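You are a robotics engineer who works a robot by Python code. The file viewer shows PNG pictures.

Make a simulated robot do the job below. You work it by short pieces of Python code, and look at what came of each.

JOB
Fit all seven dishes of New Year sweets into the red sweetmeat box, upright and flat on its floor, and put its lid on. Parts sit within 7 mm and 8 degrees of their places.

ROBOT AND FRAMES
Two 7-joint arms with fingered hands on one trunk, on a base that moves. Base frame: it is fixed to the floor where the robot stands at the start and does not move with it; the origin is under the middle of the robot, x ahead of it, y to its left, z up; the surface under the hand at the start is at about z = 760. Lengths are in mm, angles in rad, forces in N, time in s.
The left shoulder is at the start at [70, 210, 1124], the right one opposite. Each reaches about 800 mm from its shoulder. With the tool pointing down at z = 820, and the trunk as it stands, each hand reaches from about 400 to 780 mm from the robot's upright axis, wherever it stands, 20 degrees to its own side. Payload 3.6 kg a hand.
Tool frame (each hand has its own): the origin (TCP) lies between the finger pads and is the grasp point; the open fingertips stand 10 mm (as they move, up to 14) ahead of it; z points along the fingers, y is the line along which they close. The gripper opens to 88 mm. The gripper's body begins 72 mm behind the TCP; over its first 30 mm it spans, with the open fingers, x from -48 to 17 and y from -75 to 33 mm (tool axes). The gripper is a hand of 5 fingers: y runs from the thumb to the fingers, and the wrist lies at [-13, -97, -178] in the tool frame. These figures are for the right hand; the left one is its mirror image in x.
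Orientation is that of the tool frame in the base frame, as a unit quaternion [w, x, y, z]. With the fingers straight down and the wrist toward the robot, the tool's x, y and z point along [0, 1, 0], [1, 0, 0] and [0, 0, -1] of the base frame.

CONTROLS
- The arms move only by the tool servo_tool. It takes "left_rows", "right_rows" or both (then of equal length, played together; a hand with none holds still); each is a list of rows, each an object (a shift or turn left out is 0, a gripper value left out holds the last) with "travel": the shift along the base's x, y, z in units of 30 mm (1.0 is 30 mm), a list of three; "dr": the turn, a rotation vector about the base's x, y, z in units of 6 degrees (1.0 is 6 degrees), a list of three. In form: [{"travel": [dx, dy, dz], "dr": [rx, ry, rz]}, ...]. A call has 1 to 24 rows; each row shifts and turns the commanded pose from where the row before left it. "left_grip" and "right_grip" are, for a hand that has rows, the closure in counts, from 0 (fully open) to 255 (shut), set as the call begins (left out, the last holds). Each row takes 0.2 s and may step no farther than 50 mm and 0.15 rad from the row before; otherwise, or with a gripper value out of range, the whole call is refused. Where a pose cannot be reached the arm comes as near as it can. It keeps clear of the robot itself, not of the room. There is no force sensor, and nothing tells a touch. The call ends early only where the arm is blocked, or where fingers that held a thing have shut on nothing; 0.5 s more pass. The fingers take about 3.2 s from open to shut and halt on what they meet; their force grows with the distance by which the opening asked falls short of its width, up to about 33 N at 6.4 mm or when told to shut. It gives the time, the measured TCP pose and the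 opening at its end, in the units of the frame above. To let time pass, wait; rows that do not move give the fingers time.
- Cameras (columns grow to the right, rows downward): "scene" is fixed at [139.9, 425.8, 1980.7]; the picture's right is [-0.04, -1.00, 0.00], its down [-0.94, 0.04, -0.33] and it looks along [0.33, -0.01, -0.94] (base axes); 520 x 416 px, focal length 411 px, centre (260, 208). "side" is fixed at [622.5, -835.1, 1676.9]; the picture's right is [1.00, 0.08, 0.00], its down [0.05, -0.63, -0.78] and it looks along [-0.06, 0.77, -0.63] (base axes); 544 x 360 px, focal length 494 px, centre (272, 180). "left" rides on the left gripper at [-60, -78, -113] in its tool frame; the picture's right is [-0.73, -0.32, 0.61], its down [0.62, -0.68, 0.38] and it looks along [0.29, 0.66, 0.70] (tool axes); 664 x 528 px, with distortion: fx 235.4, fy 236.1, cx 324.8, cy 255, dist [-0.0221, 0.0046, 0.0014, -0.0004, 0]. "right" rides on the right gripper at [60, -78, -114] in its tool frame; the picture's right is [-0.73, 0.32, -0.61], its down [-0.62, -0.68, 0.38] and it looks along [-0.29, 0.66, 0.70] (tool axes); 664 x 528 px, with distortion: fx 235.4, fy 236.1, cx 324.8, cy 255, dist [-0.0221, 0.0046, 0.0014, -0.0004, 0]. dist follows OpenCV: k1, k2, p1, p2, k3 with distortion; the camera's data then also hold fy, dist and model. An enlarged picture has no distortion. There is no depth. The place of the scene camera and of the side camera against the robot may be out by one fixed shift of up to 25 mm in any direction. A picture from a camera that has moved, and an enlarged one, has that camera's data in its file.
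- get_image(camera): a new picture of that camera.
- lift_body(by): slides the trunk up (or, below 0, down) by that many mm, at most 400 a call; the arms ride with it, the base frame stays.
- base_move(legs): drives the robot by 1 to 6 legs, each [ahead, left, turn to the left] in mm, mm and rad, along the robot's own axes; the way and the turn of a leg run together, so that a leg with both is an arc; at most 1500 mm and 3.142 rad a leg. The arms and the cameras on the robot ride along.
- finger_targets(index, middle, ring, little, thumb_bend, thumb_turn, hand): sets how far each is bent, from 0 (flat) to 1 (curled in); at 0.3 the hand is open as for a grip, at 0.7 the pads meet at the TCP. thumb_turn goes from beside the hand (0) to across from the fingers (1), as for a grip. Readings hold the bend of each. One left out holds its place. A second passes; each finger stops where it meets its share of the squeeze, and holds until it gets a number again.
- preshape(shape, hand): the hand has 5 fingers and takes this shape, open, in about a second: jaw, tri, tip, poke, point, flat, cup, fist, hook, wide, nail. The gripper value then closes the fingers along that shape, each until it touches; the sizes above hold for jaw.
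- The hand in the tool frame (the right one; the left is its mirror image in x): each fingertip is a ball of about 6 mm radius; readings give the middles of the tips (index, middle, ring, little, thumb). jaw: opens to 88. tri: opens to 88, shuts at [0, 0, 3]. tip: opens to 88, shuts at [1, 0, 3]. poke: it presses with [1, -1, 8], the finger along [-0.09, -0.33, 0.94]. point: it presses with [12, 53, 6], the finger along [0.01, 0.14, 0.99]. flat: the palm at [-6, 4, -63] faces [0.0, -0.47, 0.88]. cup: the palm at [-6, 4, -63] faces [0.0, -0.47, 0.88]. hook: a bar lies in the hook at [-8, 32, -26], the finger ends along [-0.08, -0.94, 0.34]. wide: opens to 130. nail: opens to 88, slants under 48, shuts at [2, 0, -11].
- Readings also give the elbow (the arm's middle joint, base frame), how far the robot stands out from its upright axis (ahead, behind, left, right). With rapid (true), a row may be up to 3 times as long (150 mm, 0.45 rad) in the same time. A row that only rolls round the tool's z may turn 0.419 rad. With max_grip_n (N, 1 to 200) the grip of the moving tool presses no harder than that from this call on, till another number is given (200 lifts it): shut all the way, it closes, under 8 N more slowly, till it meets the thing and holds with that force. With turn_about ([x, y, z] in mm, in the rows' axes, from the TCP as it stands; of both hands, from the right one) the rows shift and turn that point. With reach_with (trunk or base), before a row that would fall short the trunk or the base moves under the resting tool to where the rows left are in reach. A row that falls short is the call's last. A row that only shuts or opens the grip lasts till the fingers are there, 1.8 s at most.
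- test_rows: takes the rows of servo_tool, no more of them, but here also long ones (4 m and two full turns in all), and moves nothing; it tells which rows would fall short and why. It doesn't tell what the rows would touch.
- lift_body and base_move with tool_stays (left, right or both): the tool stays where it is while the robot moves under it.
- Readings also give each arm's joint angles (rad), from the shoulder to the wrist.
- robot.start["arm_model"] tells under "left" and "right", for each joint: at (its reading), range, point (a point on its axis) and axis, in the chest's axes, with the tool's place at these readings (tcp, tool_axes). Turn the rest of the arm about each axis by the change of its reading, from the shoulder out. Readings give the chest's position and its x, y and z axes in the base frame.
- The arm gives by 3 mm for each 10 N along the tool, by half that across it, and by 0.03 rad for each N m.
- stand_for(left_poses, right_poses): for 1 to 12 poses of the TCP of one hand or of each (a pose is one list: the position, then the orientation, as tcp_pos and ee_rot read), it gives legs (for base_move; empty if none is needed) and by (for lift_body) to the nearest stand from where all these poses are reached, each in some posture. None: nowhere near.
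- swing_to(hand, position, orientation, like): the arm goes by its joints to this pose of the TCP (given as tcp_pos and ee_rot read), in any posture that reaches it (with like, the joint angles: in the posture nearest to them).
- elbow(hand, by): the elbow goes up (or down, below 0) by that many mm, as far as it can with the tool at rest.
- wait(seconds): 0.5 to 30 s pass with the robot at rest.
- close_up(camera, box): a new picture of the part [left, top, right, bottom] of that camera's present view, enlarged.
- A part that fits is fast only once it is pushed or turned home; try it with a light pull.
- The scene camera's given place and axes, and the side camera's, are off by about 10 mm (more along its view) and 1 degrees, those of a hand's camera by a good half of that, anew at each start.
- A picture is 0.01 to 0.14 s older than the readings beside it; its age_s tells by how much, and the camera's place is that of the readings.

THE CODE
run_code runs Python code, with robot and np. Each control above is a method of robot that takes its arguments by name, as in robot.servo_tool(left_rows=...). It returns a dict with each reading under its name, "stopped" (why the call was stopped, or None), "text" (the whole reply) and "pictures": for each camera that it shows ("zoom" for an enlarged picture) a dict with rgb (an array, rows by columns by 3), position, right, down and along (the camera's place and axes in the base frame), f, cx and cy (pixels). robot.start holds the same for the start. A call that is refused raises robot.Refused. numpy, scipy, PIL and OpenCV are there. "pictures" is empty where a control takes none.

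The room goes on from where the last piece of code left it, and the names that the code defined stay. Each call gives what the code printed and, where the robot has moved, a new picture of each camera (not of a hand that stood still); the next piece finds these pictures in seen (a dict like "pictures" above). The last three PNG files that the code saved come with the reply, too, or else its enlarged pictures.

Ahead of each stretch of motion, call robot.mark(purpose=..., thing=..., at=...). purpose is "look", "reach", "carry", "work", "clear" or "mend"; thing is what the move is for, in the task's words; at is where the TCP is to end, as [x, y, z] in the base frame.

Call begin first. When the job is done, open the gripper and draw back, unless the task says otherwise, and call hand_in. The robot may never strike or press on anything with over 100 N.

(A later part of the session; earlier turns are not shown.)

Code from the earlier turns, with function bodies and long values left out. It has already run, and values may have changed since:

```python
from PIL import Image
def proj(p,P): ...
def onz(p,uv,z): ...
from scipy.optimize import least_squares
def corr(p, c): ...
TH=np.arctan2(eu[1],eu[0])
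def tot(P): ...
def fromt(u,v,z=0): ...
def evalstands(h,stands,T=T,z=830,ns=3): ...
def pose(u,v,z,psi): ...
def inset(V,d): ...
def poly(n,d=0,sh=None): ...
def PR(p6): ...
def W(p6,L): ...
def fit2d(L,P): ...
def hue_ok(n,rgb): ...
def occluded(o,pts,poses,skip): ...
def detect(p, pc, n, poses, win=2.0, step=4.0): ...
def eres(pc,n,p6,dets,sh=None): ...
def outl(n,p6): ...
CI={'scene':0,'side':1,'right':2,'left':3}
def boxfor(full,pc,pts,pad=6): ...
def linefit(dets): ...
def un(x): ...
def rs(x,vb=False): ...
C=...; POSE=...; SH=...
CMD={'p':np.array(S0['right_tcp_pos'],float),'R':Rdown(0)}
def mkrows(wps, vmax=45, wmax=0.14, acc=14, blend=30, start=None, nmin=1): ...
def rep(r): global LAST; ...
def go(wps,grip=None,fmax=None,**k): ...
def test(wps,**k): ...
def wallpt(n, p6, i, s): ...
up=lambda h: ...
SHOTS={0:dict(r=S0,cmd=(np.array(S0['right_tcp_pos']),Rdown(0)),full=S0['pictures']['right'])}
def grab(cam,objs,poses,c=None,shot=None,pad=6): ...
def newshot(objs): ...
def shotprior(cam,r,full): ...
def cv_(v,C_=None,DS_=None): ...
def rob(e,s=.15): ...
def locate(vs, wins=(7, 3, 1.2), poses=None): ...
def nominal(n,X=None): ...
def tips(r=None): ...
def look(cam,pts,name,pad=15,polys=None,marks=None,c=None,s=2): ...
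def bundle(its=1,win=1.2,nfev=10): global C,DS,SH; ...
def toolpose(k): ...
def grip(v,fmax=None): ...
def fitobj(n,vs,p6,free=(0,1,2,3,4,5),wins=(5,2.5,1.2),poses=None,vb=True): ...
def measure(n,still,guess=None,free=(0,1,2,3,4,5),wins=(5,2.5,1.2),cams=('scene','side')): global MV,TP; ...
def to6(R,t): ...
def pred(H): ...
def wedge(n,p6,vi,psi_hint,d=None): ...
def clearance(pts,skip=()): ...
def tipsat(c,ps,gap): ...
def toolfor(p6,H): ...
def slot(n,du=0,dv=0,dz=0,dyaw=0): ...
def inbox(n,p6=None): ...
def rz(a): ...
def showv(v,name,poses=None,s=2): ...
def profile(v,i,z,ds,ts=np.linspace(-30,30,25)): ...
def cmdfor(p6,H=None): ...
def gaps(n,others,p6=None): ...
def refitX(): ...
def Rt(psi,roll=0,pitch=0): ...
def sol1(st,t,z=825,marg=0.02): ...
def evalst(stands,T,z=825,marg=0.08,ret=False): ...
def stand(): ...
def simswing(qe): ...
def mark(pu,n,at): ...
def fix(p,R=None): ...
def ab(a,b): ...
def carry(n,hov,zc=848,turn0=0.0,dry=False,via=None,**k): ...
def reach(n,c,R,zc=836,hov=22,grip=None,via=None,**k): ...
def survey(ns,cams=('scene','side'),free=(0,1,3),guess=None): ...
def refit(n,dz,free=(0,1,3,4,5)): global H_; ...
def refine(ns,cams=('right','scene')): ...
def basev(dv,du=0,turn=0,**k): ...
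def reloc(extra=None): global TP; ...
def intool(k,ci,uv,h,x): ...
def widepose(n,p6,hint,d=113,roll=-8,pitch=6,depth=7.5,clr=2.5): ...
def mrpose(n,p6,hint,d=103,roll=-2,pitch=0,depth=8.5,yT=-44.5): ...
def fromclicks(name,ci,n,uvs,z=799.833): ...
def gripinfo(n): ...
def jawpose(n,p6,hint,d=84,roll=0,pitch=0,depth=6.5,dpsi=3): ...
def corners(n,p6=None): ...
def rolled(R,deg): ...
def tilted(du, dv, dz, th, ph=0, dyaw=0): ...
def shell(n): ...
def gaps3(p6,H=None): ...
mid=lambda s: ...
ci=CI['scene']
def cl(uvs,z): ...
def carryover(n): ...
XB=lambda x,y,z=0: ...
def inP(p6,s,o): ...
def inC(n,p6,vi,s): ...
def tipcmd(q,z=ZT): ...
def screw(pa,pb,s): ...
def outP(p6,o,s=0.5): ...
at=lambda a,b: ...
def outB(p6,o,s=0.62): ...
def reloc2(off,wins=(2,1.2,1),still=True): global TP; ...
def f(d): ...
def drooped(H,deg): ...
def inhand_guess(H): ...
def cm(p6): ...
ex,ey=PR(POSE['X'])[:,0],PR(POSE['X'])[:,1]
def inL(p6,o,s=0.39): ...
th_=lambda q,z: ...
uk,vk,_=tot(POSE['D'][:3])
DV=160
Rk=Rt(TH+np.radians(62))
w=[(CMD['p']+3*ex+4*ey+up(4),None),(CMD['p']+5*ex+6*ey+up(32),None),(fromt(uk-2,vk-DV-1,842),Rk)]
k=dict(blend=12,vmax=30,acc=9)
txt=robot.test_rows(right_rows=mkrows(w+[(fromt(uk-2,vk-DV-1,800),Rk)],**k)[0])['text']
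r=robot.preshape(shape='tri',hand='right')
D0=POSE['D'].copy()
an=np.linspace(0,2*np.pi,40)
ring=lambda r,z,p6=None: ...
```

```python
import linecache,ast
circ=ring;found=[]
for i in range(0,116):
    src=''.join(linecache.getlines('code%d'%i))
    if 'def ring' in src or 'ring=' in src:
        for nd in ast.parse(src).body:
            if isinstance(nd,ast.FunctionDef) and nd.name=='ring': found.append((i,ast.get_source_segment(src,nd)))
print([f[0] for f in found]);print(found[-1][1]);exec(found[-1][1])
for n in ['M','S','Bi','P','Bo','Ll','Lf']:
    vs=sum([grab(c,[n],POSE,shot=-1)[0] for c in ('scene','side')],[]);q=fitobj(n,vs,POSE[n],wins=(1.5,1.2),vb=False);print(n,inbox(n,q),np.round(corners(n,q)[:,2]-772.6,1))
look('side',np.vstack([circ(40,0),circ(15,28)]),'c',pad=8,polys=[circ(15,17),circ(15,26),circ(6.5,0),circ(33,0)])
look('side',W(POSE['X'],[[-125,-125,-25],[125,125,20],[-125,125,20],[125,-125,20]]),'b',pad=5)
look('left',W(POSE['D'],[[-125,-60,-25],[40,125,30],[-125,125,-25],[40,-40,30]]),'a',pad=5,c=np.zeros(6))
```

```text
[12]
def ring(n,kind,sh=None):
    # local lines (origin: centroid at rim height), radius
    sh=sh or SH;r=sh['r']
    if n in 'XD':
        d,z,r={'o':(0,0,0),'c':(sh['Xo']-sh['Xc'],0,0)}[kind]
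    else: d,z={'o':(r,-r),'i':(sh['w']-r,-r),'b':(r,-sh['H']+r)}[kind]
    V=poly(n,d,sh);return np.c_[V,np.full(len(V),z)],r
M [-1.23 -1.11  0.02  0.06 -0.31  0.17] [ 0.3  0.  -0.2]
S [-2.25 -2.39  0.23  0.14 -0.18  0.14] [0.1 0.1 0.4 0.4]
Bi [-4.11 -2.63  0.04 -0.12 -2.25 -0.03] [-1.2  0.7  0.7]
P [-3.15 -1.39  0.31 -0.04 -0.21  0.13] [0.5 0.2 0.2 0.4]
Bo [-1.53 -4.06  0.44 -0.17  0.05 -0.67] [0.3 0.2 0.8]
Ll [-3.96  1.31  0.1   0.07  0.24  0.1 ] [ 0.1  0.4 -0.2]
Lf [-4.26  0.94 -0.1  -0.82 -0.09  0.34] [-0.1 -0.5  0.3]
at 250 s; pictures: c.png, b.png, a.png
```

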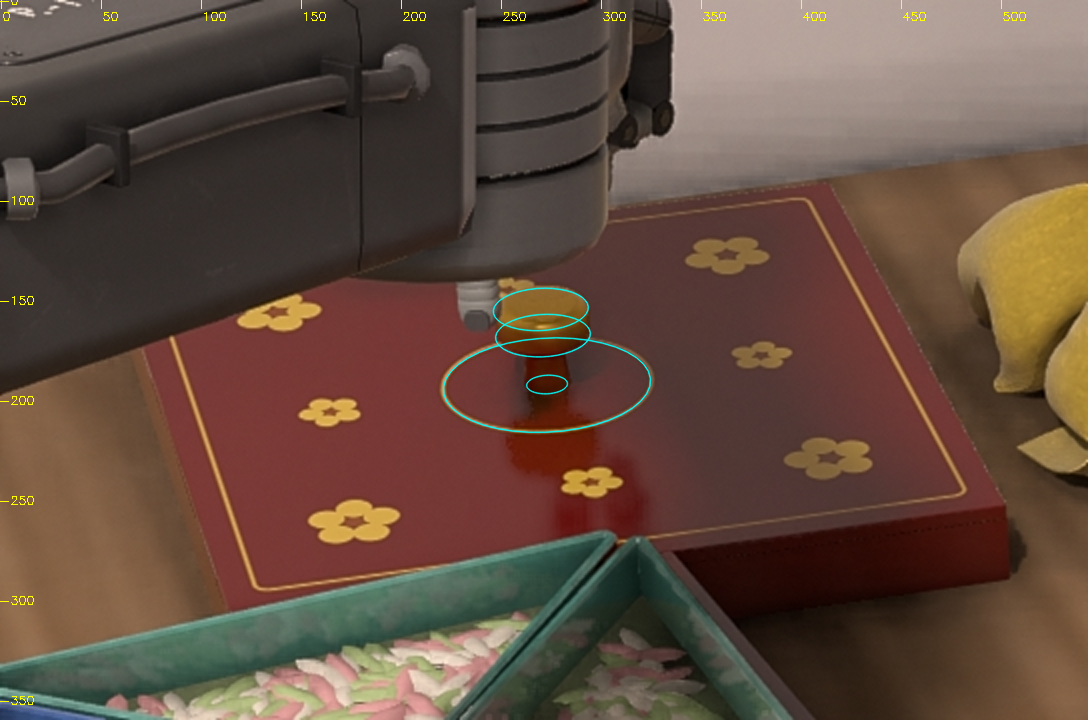

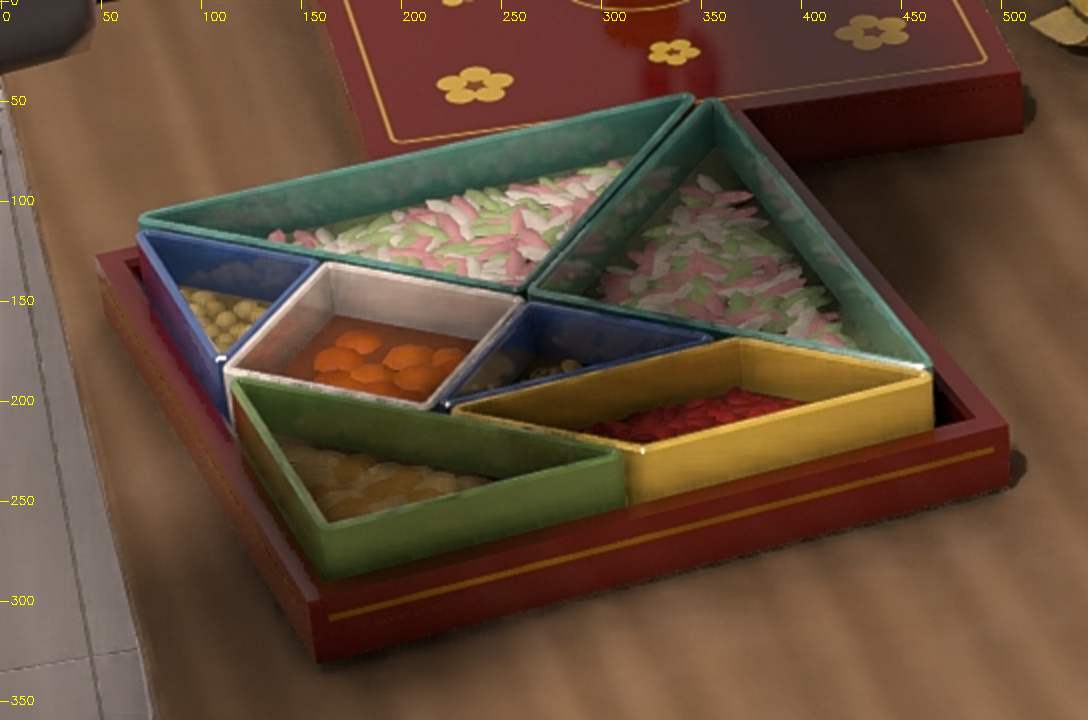

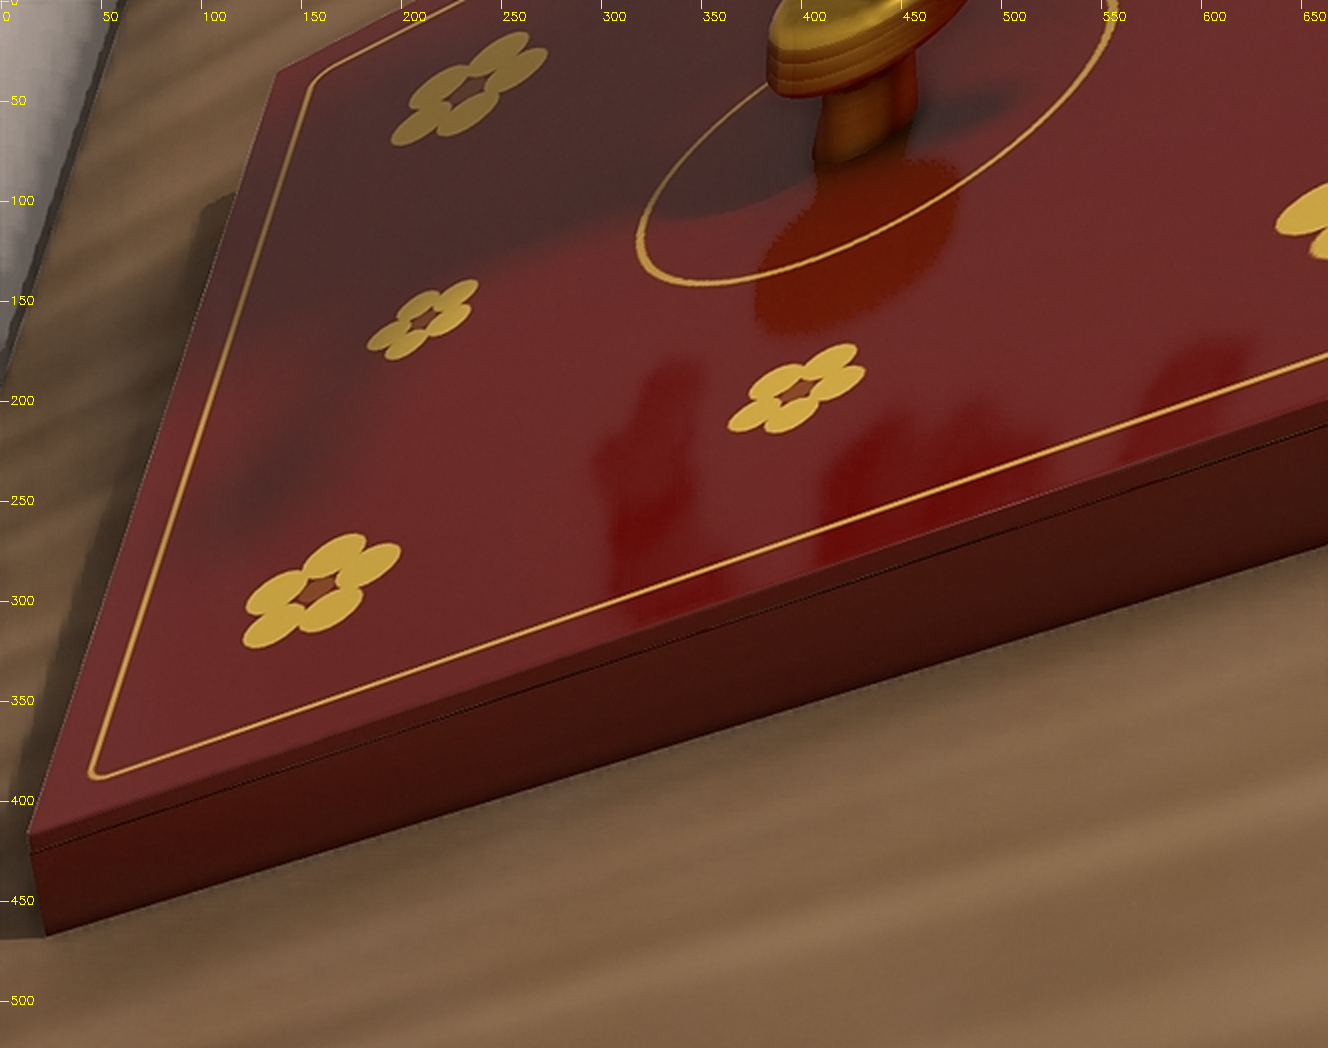

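```python
measure('D',[],free=(0,1,3));POSE['D']=D0.copy()
reloc2(np.array([0,0,0]),wins=(7,4,2,1.2))
t=np.r_[D0[:2],804.0];Rk=Rt(np.arctan2(TP[1][1,1],TP[1][0,1]))
go([fix(t+up(18),Rk),fix(t,Rk)],grip=95,vmax=14,acc=6,blend=8)
grip(255,fmax=26)
OFF=TP[0]-SHOTS[len(SHOTS)-1]['cmd'][0]
def mlid(guess=None,wins=(5,2.5,1.2)):
    # lid from the fixed cameras, then the hand from the lid
    global MV
    if guess is not None: POSE['D']=np.array(guess)
    vs=sum([grab(c,['D'],POSE,shot=-1)[0] for c in ('scene','side')],[]);POSE['D']=fitobj('D',vs,POSE['D'],wins=wins)
    MV=newshot(['D'])+vs;SHOTS[len(SHOTS)-1]['views']=[];reloc2(np.zeros(3),wins=(7,4,2,1.2))
    Rr=TP[1].T@PR(POSE['D']);tr=TP[1].T@(POSE['D'][:3]-TP[0]);print('in hand',tr,np.degrees(Rr[:2,2]),np.degrees(np.arctan2(Rr[1,0],Rr[0,0])))
    return Rr,tr
H_=mlid()
look('right',np.vstack([circ(40,0),circ(25,45)]),'b',pad=8,c=cv_(MV[0]))
```

```text
cam in tool [  59.041  -76.862 -115.047] [-0.29   0.654  0.698] [-0.726  0.325 -0.606]
D [250.073 883.509 785.238] yaw/tilt deg [21.27  0.    0.  ] sd [0.06 0.07 0.  ] [0.04 0.   0.  ]
    right o0:-1.8 o1:1.7 o2:1.8 o3:-1.3
    scene o0:0.0 o1:-0.0 o2:-0.1 o3:-0.0
    side o0:1.4 o1:-0.2 o2:-0.2 o3:-0.1
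tool [249.244 871.494 841.817] vs cmd [-0.156  0.394 -0.283] [-0.153 -0.006 -0.078]
in hand: centroid [ 0.513 12.071 56.57 ] up axis deg [ 0.097 -0.043] yaw 151.88389202925364
('right', 91) [ 0.139 -1.267  2.047  0.     0.002 -0.001] 4 1.5
tool [249.984 874.153 841.687] [ 0.584  3.053 -0.413] [-0.088 -0.112 -0.072]
t 254.8 stopped None tcp [250.3 882.2 803.2] err [ 0.796  1.767 -1.213] rot err deg [-0.081  0.002  0.   ]
 gap 54.6 [0.45, 0.45, 0.95, 0.96, 0.46, 0.99] [[6.4, 34.4, 3.4], [-7.5, 33.6, 3.1], [-21.4, -6.2, -47.0], [-31.5, -6.8, -51.6], [0.3, -34.6, 2.5]]
 q [1.318, 0.157, -1.553, 0.663, 1.15, -0.759, 0.469] elbow [285.2, 495.3, 1048.3] base [-52.6, 220.2, 1.256] chest [-51.6, 219.7, 1124.6]
t 258.2 stopped None tcp [250.  882.3 802.8] err [ 0.496  1.867 -1.613] rot err deg [ 0.026 -0.119 -0.   ]
 gap 14.0 [0.65, 0.72, 1.0, 1.0, 0.62, 1.0] [[5.8, 11.3, 3.1], [-9.3, 3.6, 0.1], [-20.9, -4.4, -55.6], [-29.9, -4.6, -59.1], [1.2, -8.4, 0.2]]
 q [1.318, 0.161, -1.555, 0.67, 1.145, -0.759, 0.476] elbow [281.5, 494.0, 1049.8] base [-52.6, 220.2, 1.256] chest [-50.0, 221.5, 1124.4]
D [248.2   885.527 794.122] yaw/tilt deg [21.63 -3.14  0.29] sd [0.06 0.11 0.13] [0.04 0.03 0.07]
    scene o0:0.1 o1:0.0 o2:0.1 o3:-0.1
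    side o0:-0.1 o1:0.1 o2:-0.0 o3:0.1
cam in tool [  60.921  -77.993 -114.249] [-0.292  0.655  0.697] [-0.726  0.323 -0.607]
('right', 92) [ 2.02  -0.832  0.875 -0.003  0.003  0.001] 4 2.6
tool [250.755 882.98  803.985] [ 1.25   2.548 -0.427] [-0.073 -0.219 -0.346]
in hand [2.868 2.205 9.859] [-0.008  3.177] 151.28946723545732
at 258 s; pictures: scene, right, side, b.png
```

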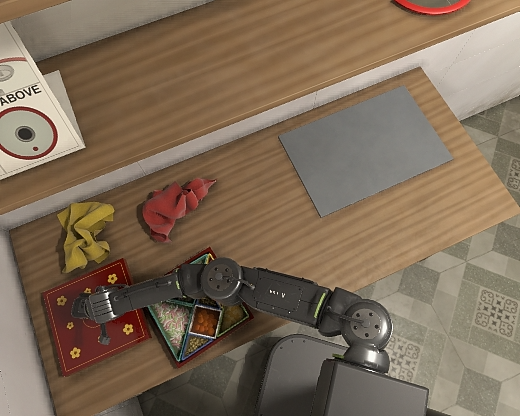

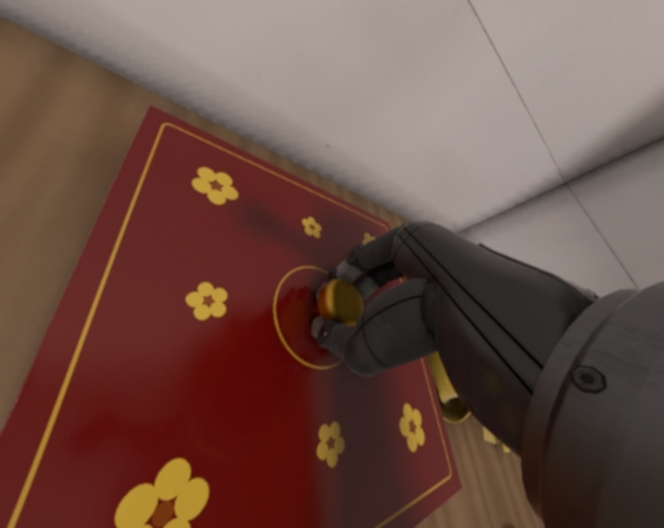

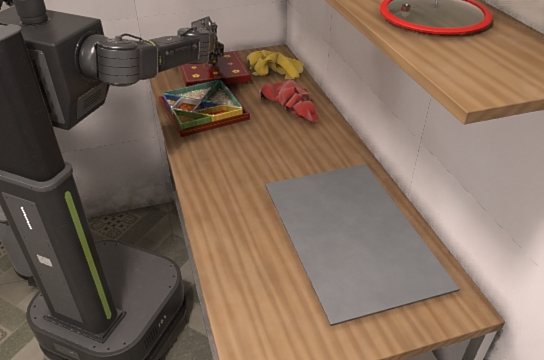

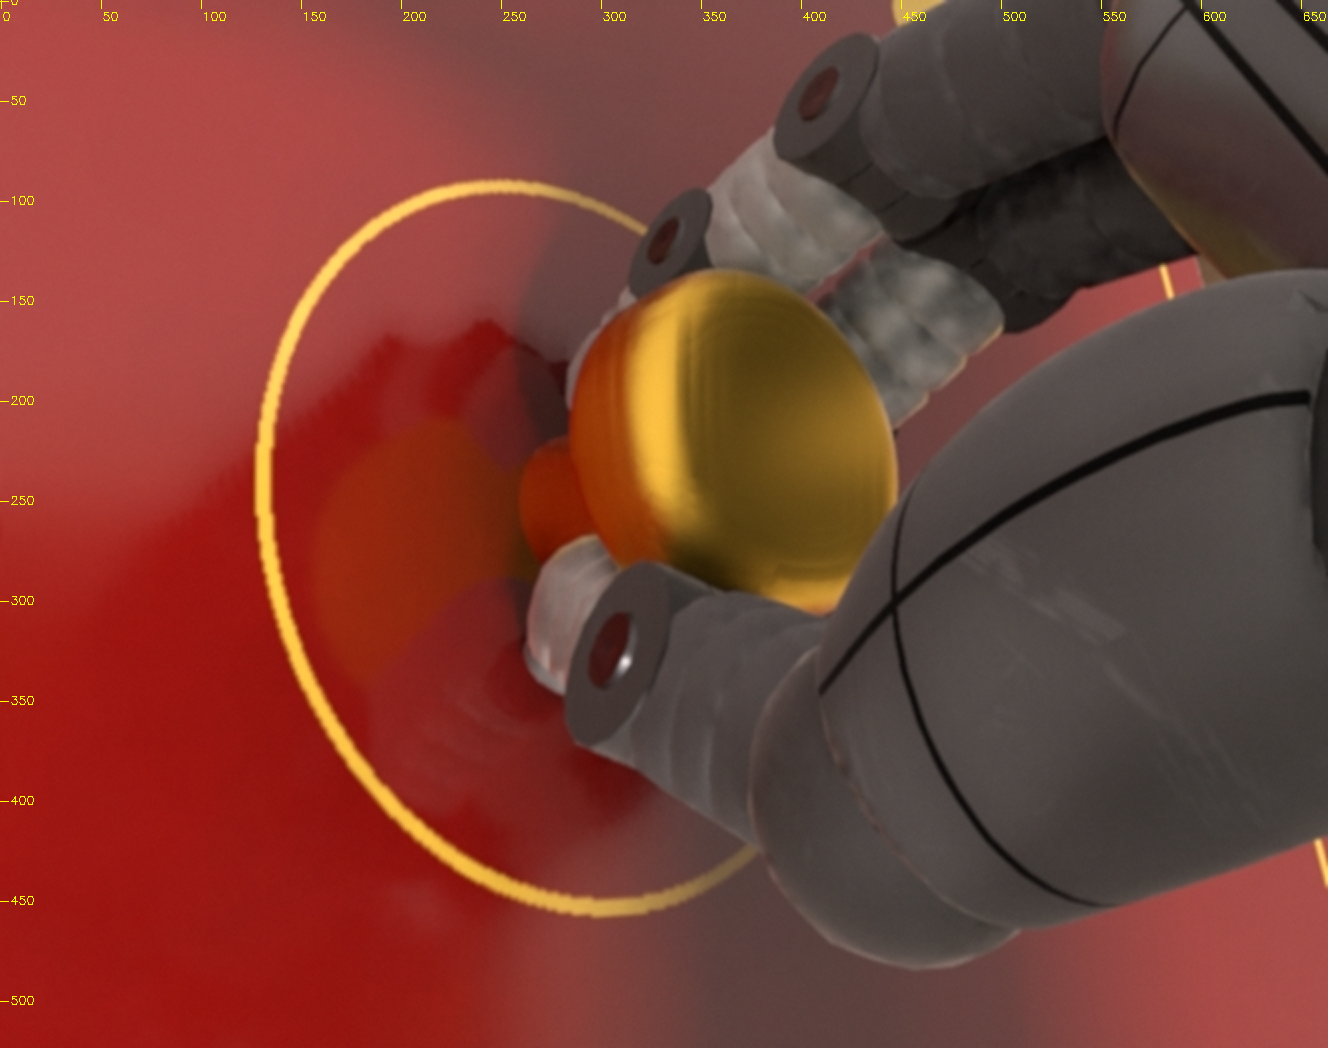

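```python
ZL=785.7+24.5
mark('carry','D',np.r_[POSE['X'][:2],ZL+10])
go([(CMD['p']+up(62),None)],vmax=14,acc=4.5)
g=pred(H_);g[:3]+=[.7,.7,1]
H_=mlid(g,wins=(12,7,4,2,1.2))
H_=mlid()
showv(MV[0],'a');showv(MV[2],'b')
```

```text
t 260.8 stopped None tcp [250.3 881.9 867.6] err [0.796 1.467 1.187] rot err deg [ 0.026 -0.119 -0.   ]
 gap 15.2 [0.65, 0.71, 1.0, 1.0, 0.61, 1.0] [[1.7, 13.3, 1.9], [-6.9, 6.2, 0.7], [-20.9, -4.4, -55.6], [-29.9, -4.6, -59.1], [-1.1, -9.3, -1.1]]
 q [1.412, 0.23, -1.517, 0.822, 1.138, -0.892, 0.522] elbow [303.1, 492.2, 1076.8] base [-52.6, 220.2, 1.256] chest [-50.0, 221.5, 1124.4]
D [246.287 889.931 847.647] yaw/tilt deg [22.93 -9.92  3.13] sd [0.1  0.18 0.29] [0.07 0.08 0.1 ]
    scene o0:-2.5 o1:2.1 o2:-2.0 o3:0.1
    side o2:-0.0 o3:1.9
cam in tool [  60.044  -78.596 -113.15 ] [-0.29   0.655  0.698] [-0.725  0.325 -0.607]
('right', 93) [-1.38   4.728  0.891 -0.009 -0.003  0.009] 4 18.0
tool [251.748 875.933 862.566] [ 2.243 -4.5   -3.847] [-0.394  0.223 -0.637]
in hand [ 7.142 13.267 14.877] [-1.528  9.849] 150.11237685231018
D [246.335 889.953 847.614] yaw/tilt deg [22.94 -9.95  3.13] sd [0.1  0.18 0.29] [0.07 0.08 0.1 ]
    scene o0:-2.6 o1:2.1 o2:-2.0 o3:0.1
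    side o2:-0.0 o3:1.9
cam in tool [  60.044  -78.596 -113.15 ] [-0.29   0.655  0.698] [-0.725  0.325 -0.607]
('right', 94) [-2.16   5.172  1.543 -0.006 -0.001  0.01 ] 4 16.3
tool [251.555 876.231 861.669] [ 2.051 -4.202 -4.744] [-0.185  0.266 -0.641]
in hand [ 6.857 12.97  14.066] [-1.451 10.069] 150.12773289298605
at 261 s; pictures: scene, right, side, a.png, b.png
```

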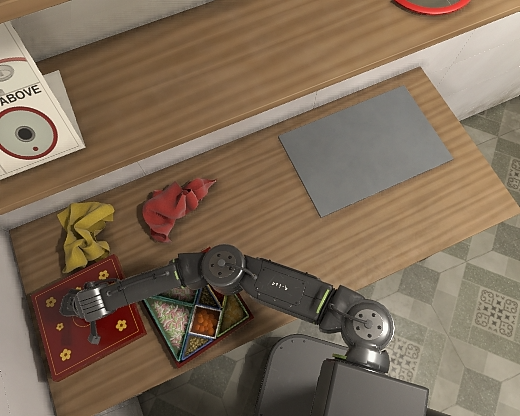

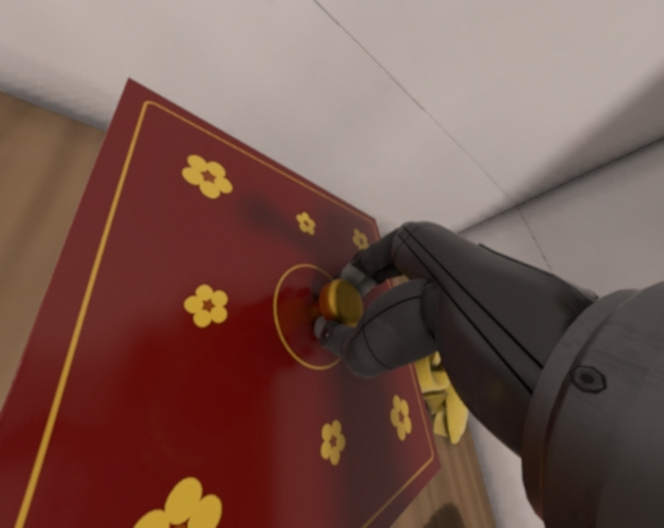

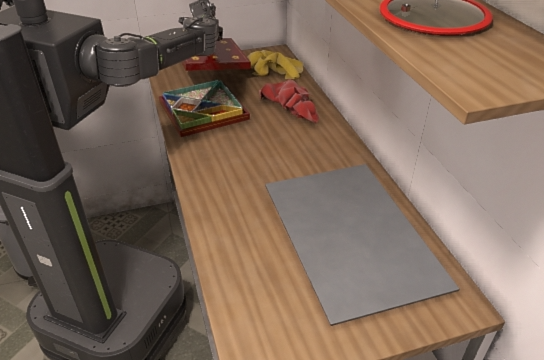

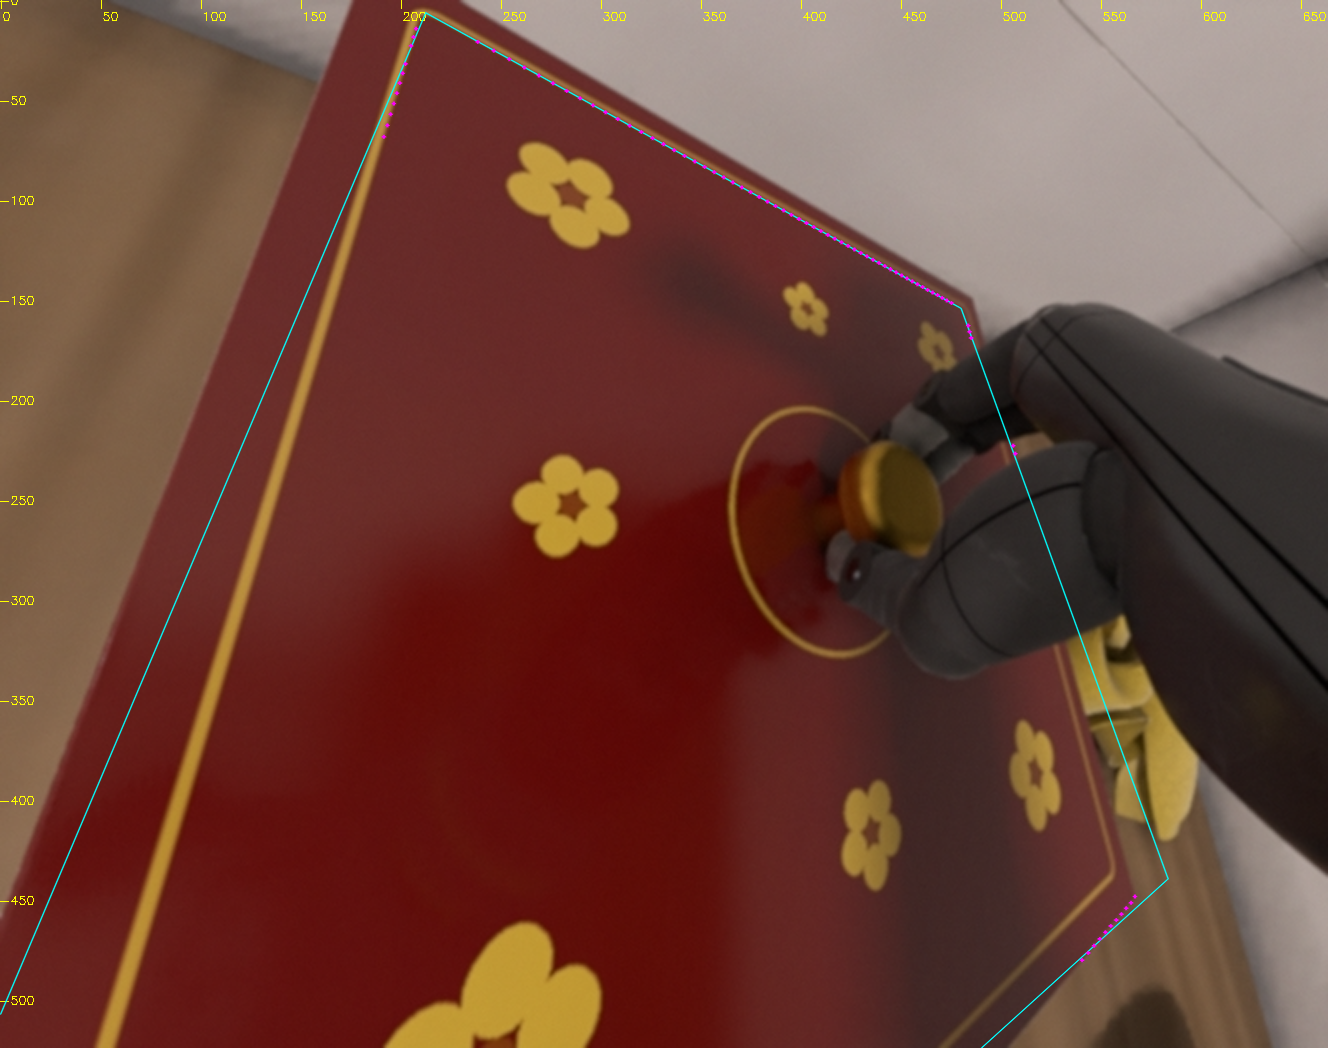

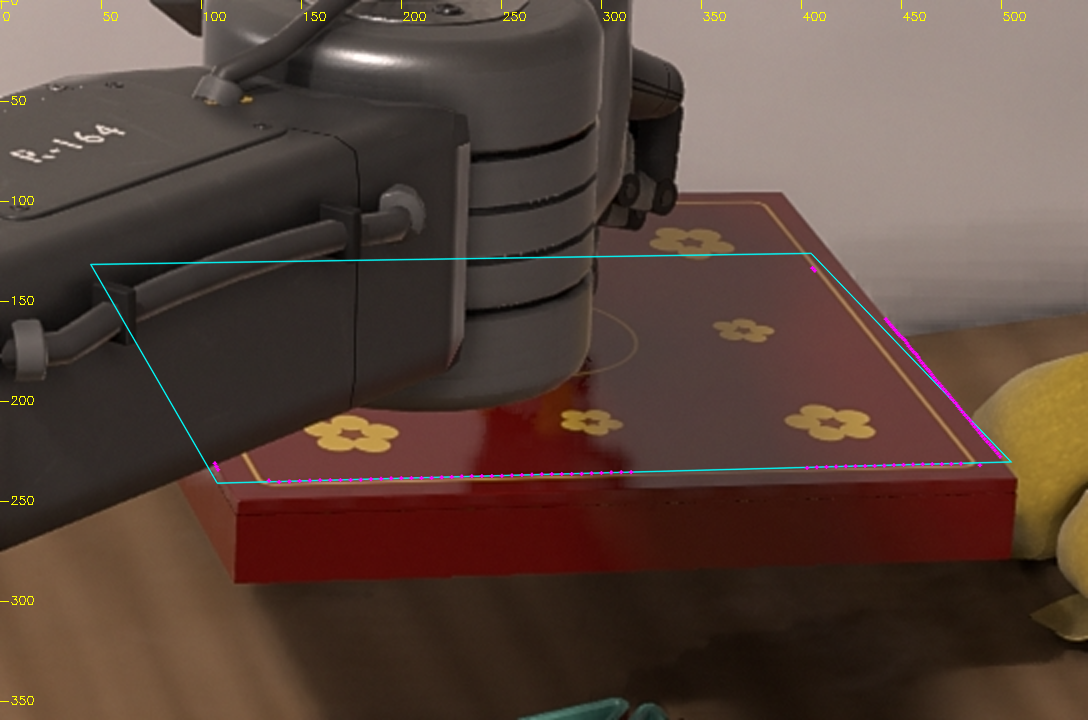

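```python
h=SH['Do'];Vc=np.array([[h,-h,0],[h,h,0],[-h,h,0],[-h,-h,0]])
ps=corr(seen['scene'],C[ci]);pd=corr(MV[2]['p'],C[CI['side']])
def f(q):
    A=W(q,Vc);return np.r_[(proj(ps,A)-[(117,255),(30,294),(55,381),(146,333)]).ravel(),(proj(pd,A[[0,1,3]])-np.array([(1016,478),(781,192),(237,501)])/2).ravel()]
s=least_squares(f,g,x_scale=[1,1,1,.01,.01,.01]);print(s.x,np.round(s.fun,1))
H_=mlid(s.x,wins=(3,2,1.2))
showv(MV[0],'a');showv(MV[2],'b')
```

```text
[246.44  880.447 860.219   0.451  -0.082   0.119] [-1.8 -1.6  1.9  1.4 -0.5  0.1 -0.7 -0.8  1.   0.3 -0.1 -0.3 -1.1  0.1]
D [245.8   884.349 858.507] yaw/tilt deg [25.76 -4.78  6.77] sd [0.1  0.14 0.14] [0.07 0.03 0.08]
    scene o0:0.2 o1:-0.1 o2:1.7 o3:0.3
    side o0:-0.1 o1:1.7 o2:-0.0 o3:-0.1
cam in tool [  60.044  -78.596 -113.15 ] [-0.29   0.655  0.698] [-0.725  0.325 -0.607]
('right', 95) [ 1.883 -1.596  0.692  0.    -0.     0.001] 4 1.0
tool [250.55  882.689 867.817] [1.045 2.256 1.404] [-0.048 -0.025 -0.071]
in hand [4.899 1.077 9.318] [-6.044  5.56 ] 147.50606503158028
at 261 s; pictures: a.png, b.png
```

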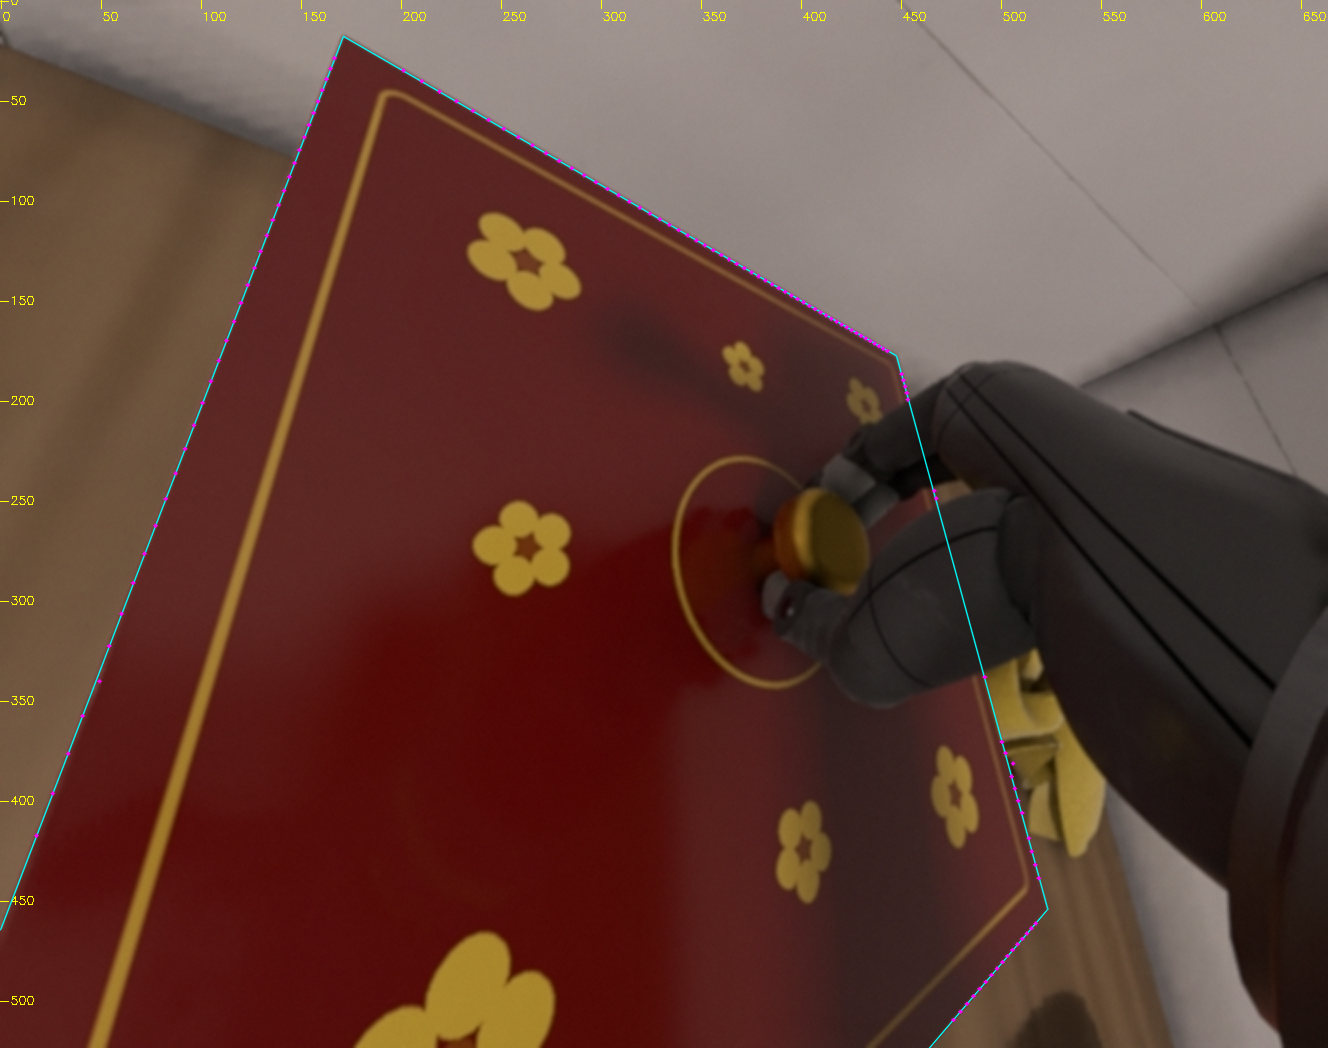

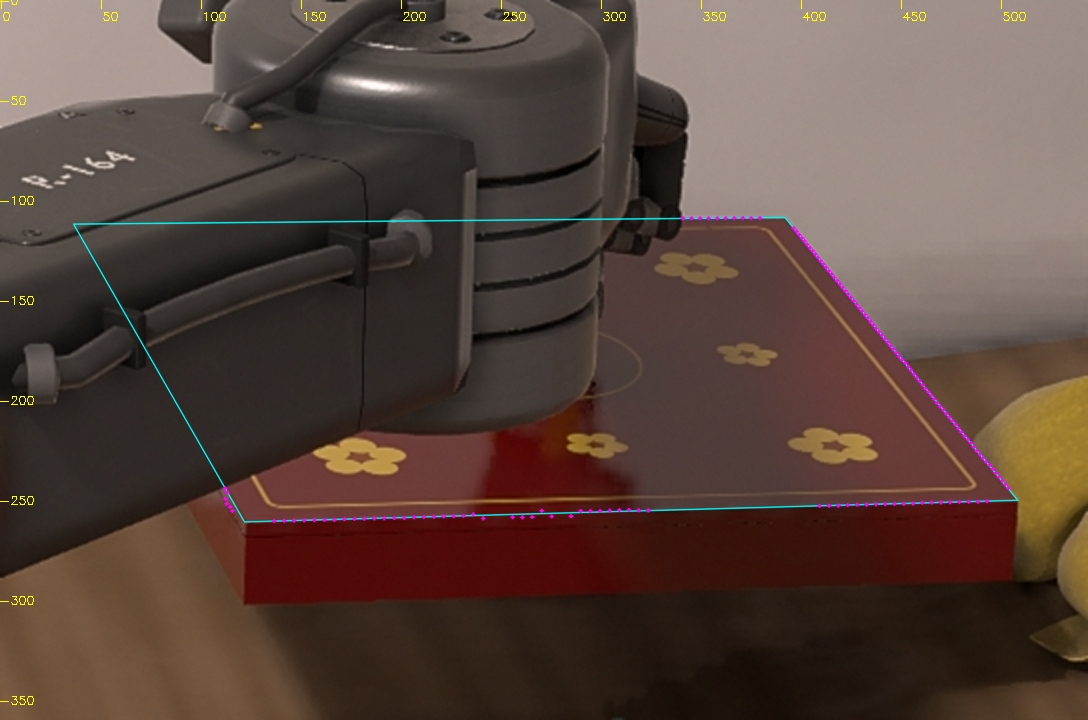

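```python
def lid(du=0,dv=0,dz=0,dyaw=0): return np.r_[XB(du,dv,24.5+dz),POSE['X'][3]+np.radians(dyaw),0,0]
def lidbox(p6=None):
    p6=POSE['D'] if p6 is None else p6;X=POSE['X']
    return np.round(np.r_[PR(X).T@(p6[:3]-lid()[:3]),np.degrees(p6[3]-X[3]),np.degrees(PR(X).T@np.r_[p6[4:],0])[:2]],2)
pe,Re=cmdfor(lid(0,0,56))
p0=CMD['p'].copy()
w=[(p0+0.12*(pe-p0)+up(13),Re),(p0+0.8*(pe-p0)+up(8),Re),(pe,Re)]
k=dict(blend=25,vmax=28,acc=6,wmax=.08)
rows=mkrows(w,**k)[0];print(len(rows))
txt=robot.test_rows(right_rows=mkrows(w+[cmdfor(lid())],vmax=60,wmax=.2,acc=25)[0])['text'];print(txt)
if txt.startswith('every'):
    go(w,**k)
    g=pred(H_);g[:3]+=[.3,.8,.2]
    H_=mlid(g,wins=(5,3,2,1.2));print(lidbox())
    showv(MV[0],'a');showv(MV[1],'b');showv(MV[2],'c')
```

```text
15
every row is in reach
right fingertips at the last pose, as now bent (base frame): [[267.0, 621.0, 817.0], [275.0, 613.0, 818.0], [283.0, 598.0, 874.0], [292.0, 596.0, 879.0], [269.0, 598.0, 818.0]]
t 264.7 stopped None tcp [268.3 608.5 874.1] err [-0.118  1.9   -0.337] rot err deg [-0.121 -0.056 -0.239]
 gap 14.0 [0.66, 0.71, 1.0, 1.0, 0.62, 1.0] [[7.0, 12.4, 1.5], [-7.5, 3.8, 1.0], [-20.9, -4.4, -55.6], [-29.9, -4.6, -59.1], [-0.4, -7.9, -1.7]]
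 q [1.388, 1.101, -1.672, 2.299, 0.611, -1.122, 1.124] elbow [467.4, 296.8, 1090.1] base [-52.6, 220.2, 1.256] chest [-51.3, 220.0, 1123.6]
D [257.063 598.604 887.716] yaw/tilt deg [40.62 -2.98  3.52] sd [0.13 0.36 0.66] [0.08 0.31 0.15]
    scene o0:0.0 o1:-2.6 o2:-2.4 o3:-0.1
    side o1:-1.3 o2:2.1
cam in tool [  59.498  -79.086 -113.44 ] [-0.286  0.656  0.698] [-0.727  0.326 -0.604]
('right', 96) [ 7.711 -2.533 -1.423  0.001  0.002  0.001] 1 7.3
tool [270.93  609.762 880.485] [2.512 3.162 6.048] [-0.049  0.173 -0.136]
in hand [ 12.63  -10.782  -9.66 ] [-9.215  8.585] 137.53167170722875
[-13.7   -6.24  77.51   9.83  -0.76   4.55]
at 265 s; pictures: scene, right, side, a.png, b.png, c.png
```

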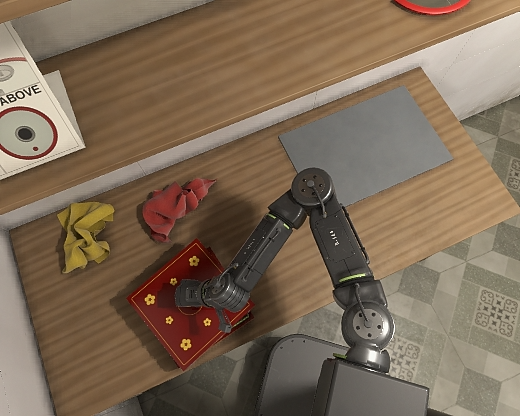

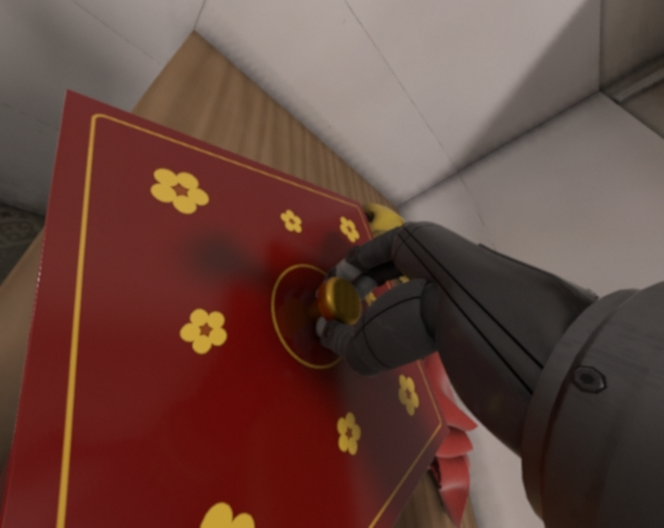

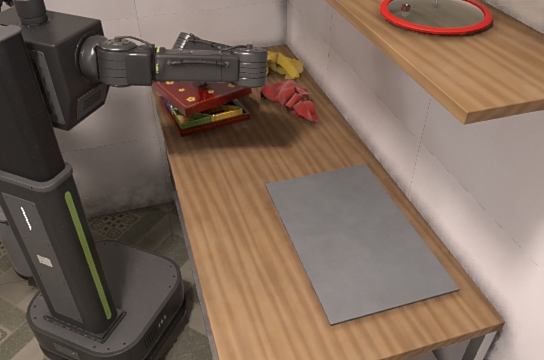

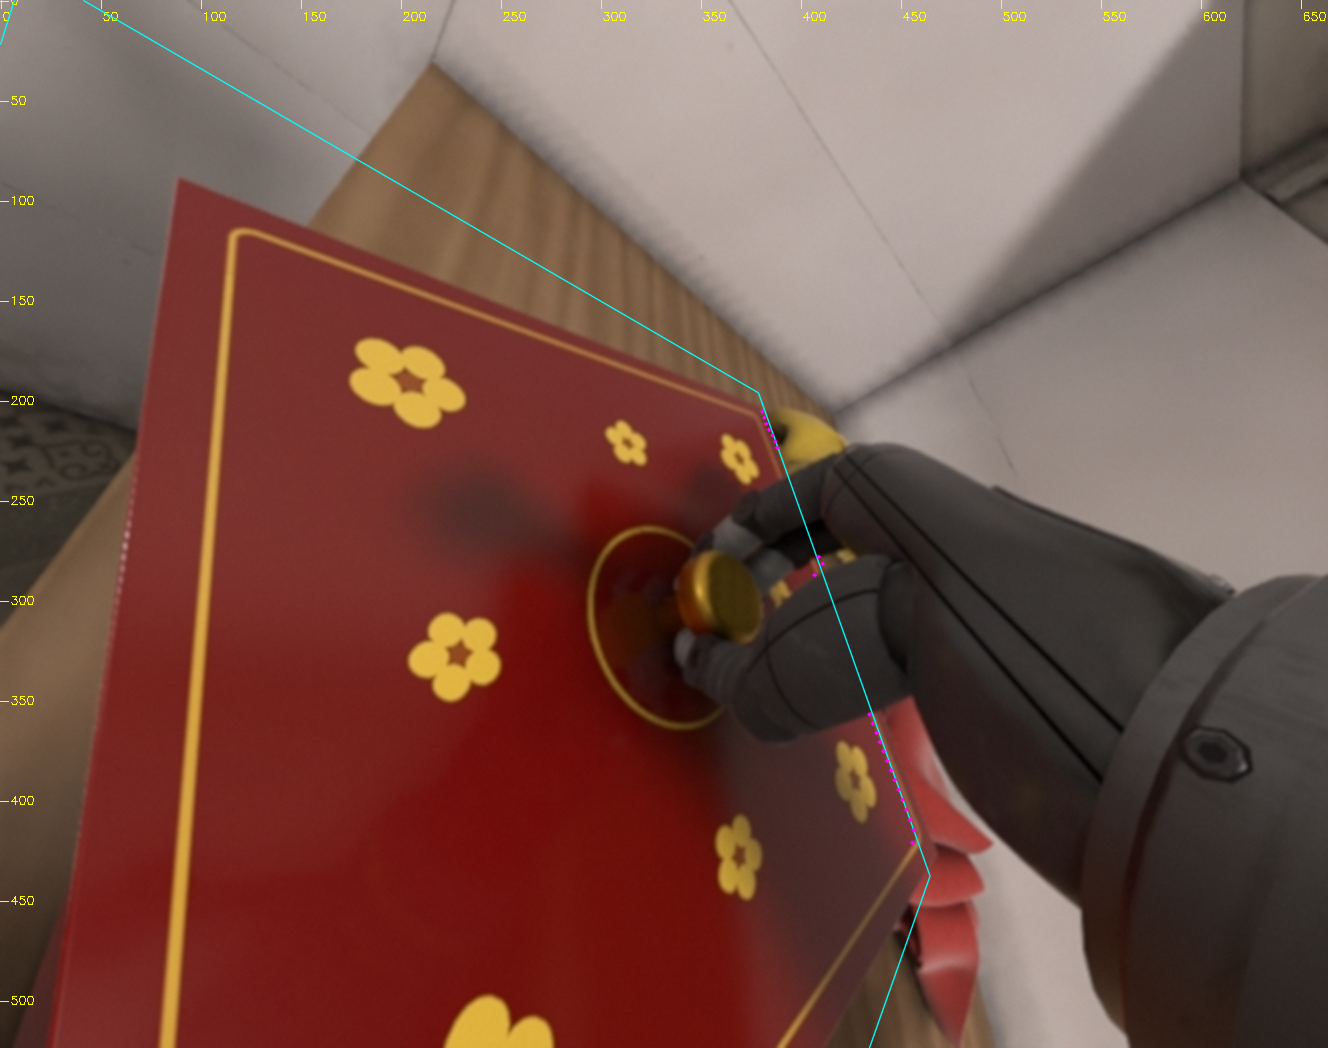

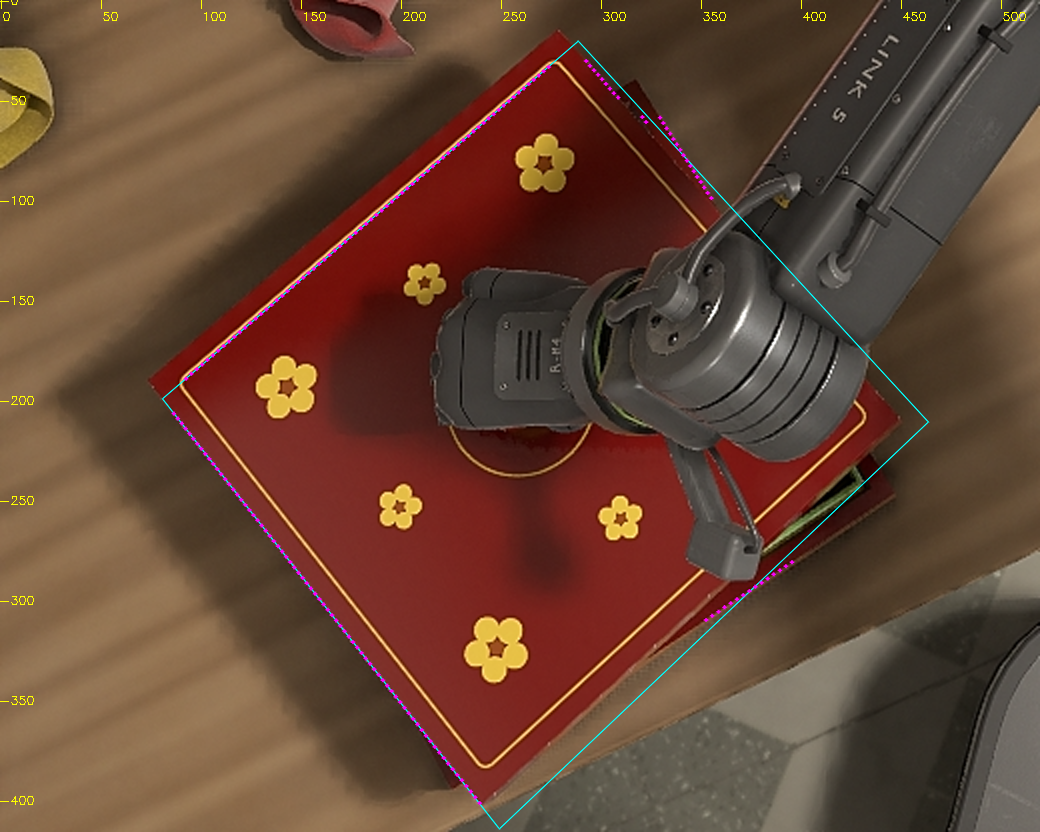

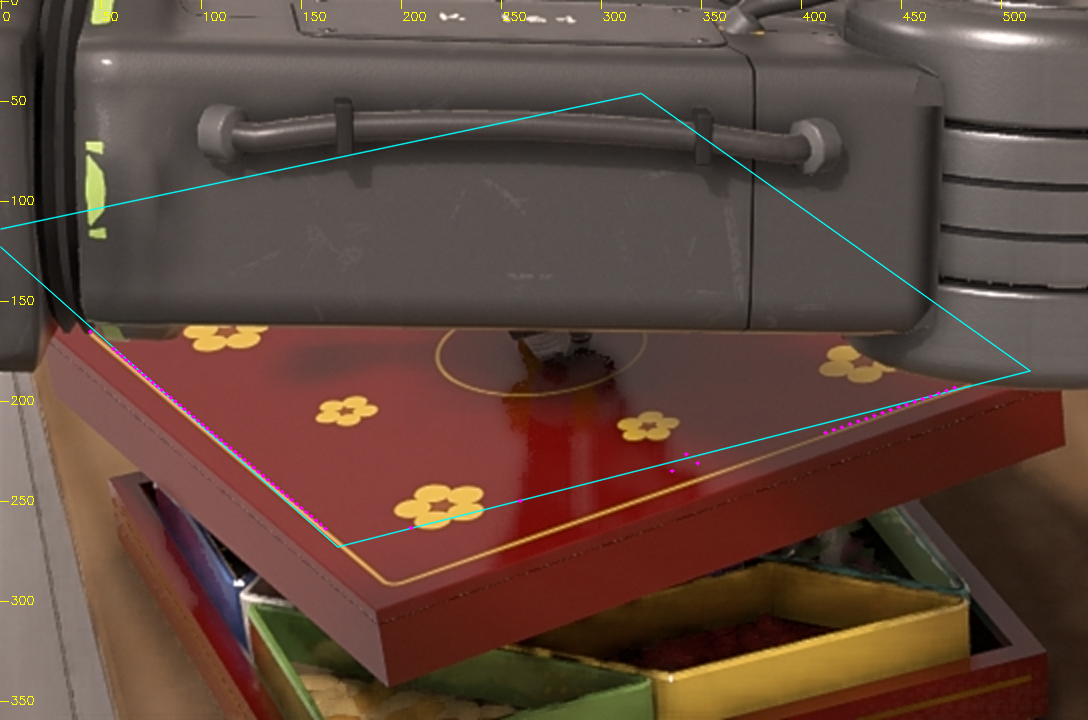

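```python
ps=corr(MV[1]['p'],C[ci]);pd=corr(MV[2]['p'],C[CI['side']])
def f(q):
    A=W(q,Vc);return np.r_[(proj(ps,A)-np.array([(559,30),(149,383),(483,804),(899,420)])/2).ravel(),(proj(pd,A[[3]])-np.array([(381,610)])/2).ravel()]
s=least_squares(f,g,x_scale=[1,1,1,.01,.01,.01]);print(s.x,np.round(s.fun,1),lidbox(s.x))
def onlid(p,uv,p6):
    out=[];n=PR(p6)[:,2]
    for a,b in zip(onz(p,uv,700),onz(p,uv,900)):
        q=a+(b-a)*((p6[:3]-a)@n)/((b-a)@n);out.append(PR(p6).T@(q-p6[:3]))
    return np.array(out)
print(onlid(ps,np.array([(545,163),(287,387),(497,649),(425,283),(400,507),(621,518)])/2,s.x))
H_=mlid(s.x,wins=(3,2,1.2));print(lidbox())
showv(MV[0],'a');showv(MV[1],'b');showv(MV[2],'c')
```

```text
[265.291 611.465 862.573   0.698  -0.038  -0.031] [-0.9  0.1  0.5 -0.5 -0.4  0.4  0.  -1.7 -1.1  0.4] [-0.05  0.59 52.37  9.18 -2.77 -0.42]
[[ 75.68  -76.032  -0.   ]
 [ 76.316  75.454  -0.   ]
 [-75.413  75.665   0.   ]
 [ 70.342  -0.158  -0.   ]
 [  0.4    69.971   0.   ]
 [-69.797  -0.087  -0.   ]]
D [264.794 611.093 864.862] yaw/tilt deg [39.79 -1.43 -2.45] sd [0.11 0.14 0.25] [0.05 0.11 0.07]
    scene o0:0.0 o2:0.1 o3:0.1
    side o1:0.1 o2:-0.1
cam in tool [  59.498  -79.086 -113.44 ] [-0.286  0.656  0.698] [-0.727  0.326 -0.604]
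('right', 97) [ 2.551 -1.19   1.572 -0.001  0.    -0.   ] 4 1.4
tool [269.492 609.469 874.306] [ 1.074  2.868 -0.132] [-0.219  0.159 -0.118]
in hand [5.698 0.604 9.003] [-3.373  6.721] 138.35977255692174
[-0.66  0.53 54.66  8.99 -2.48 -1.38]
at 265 s; pictures: a.png, b.png, c.png
```

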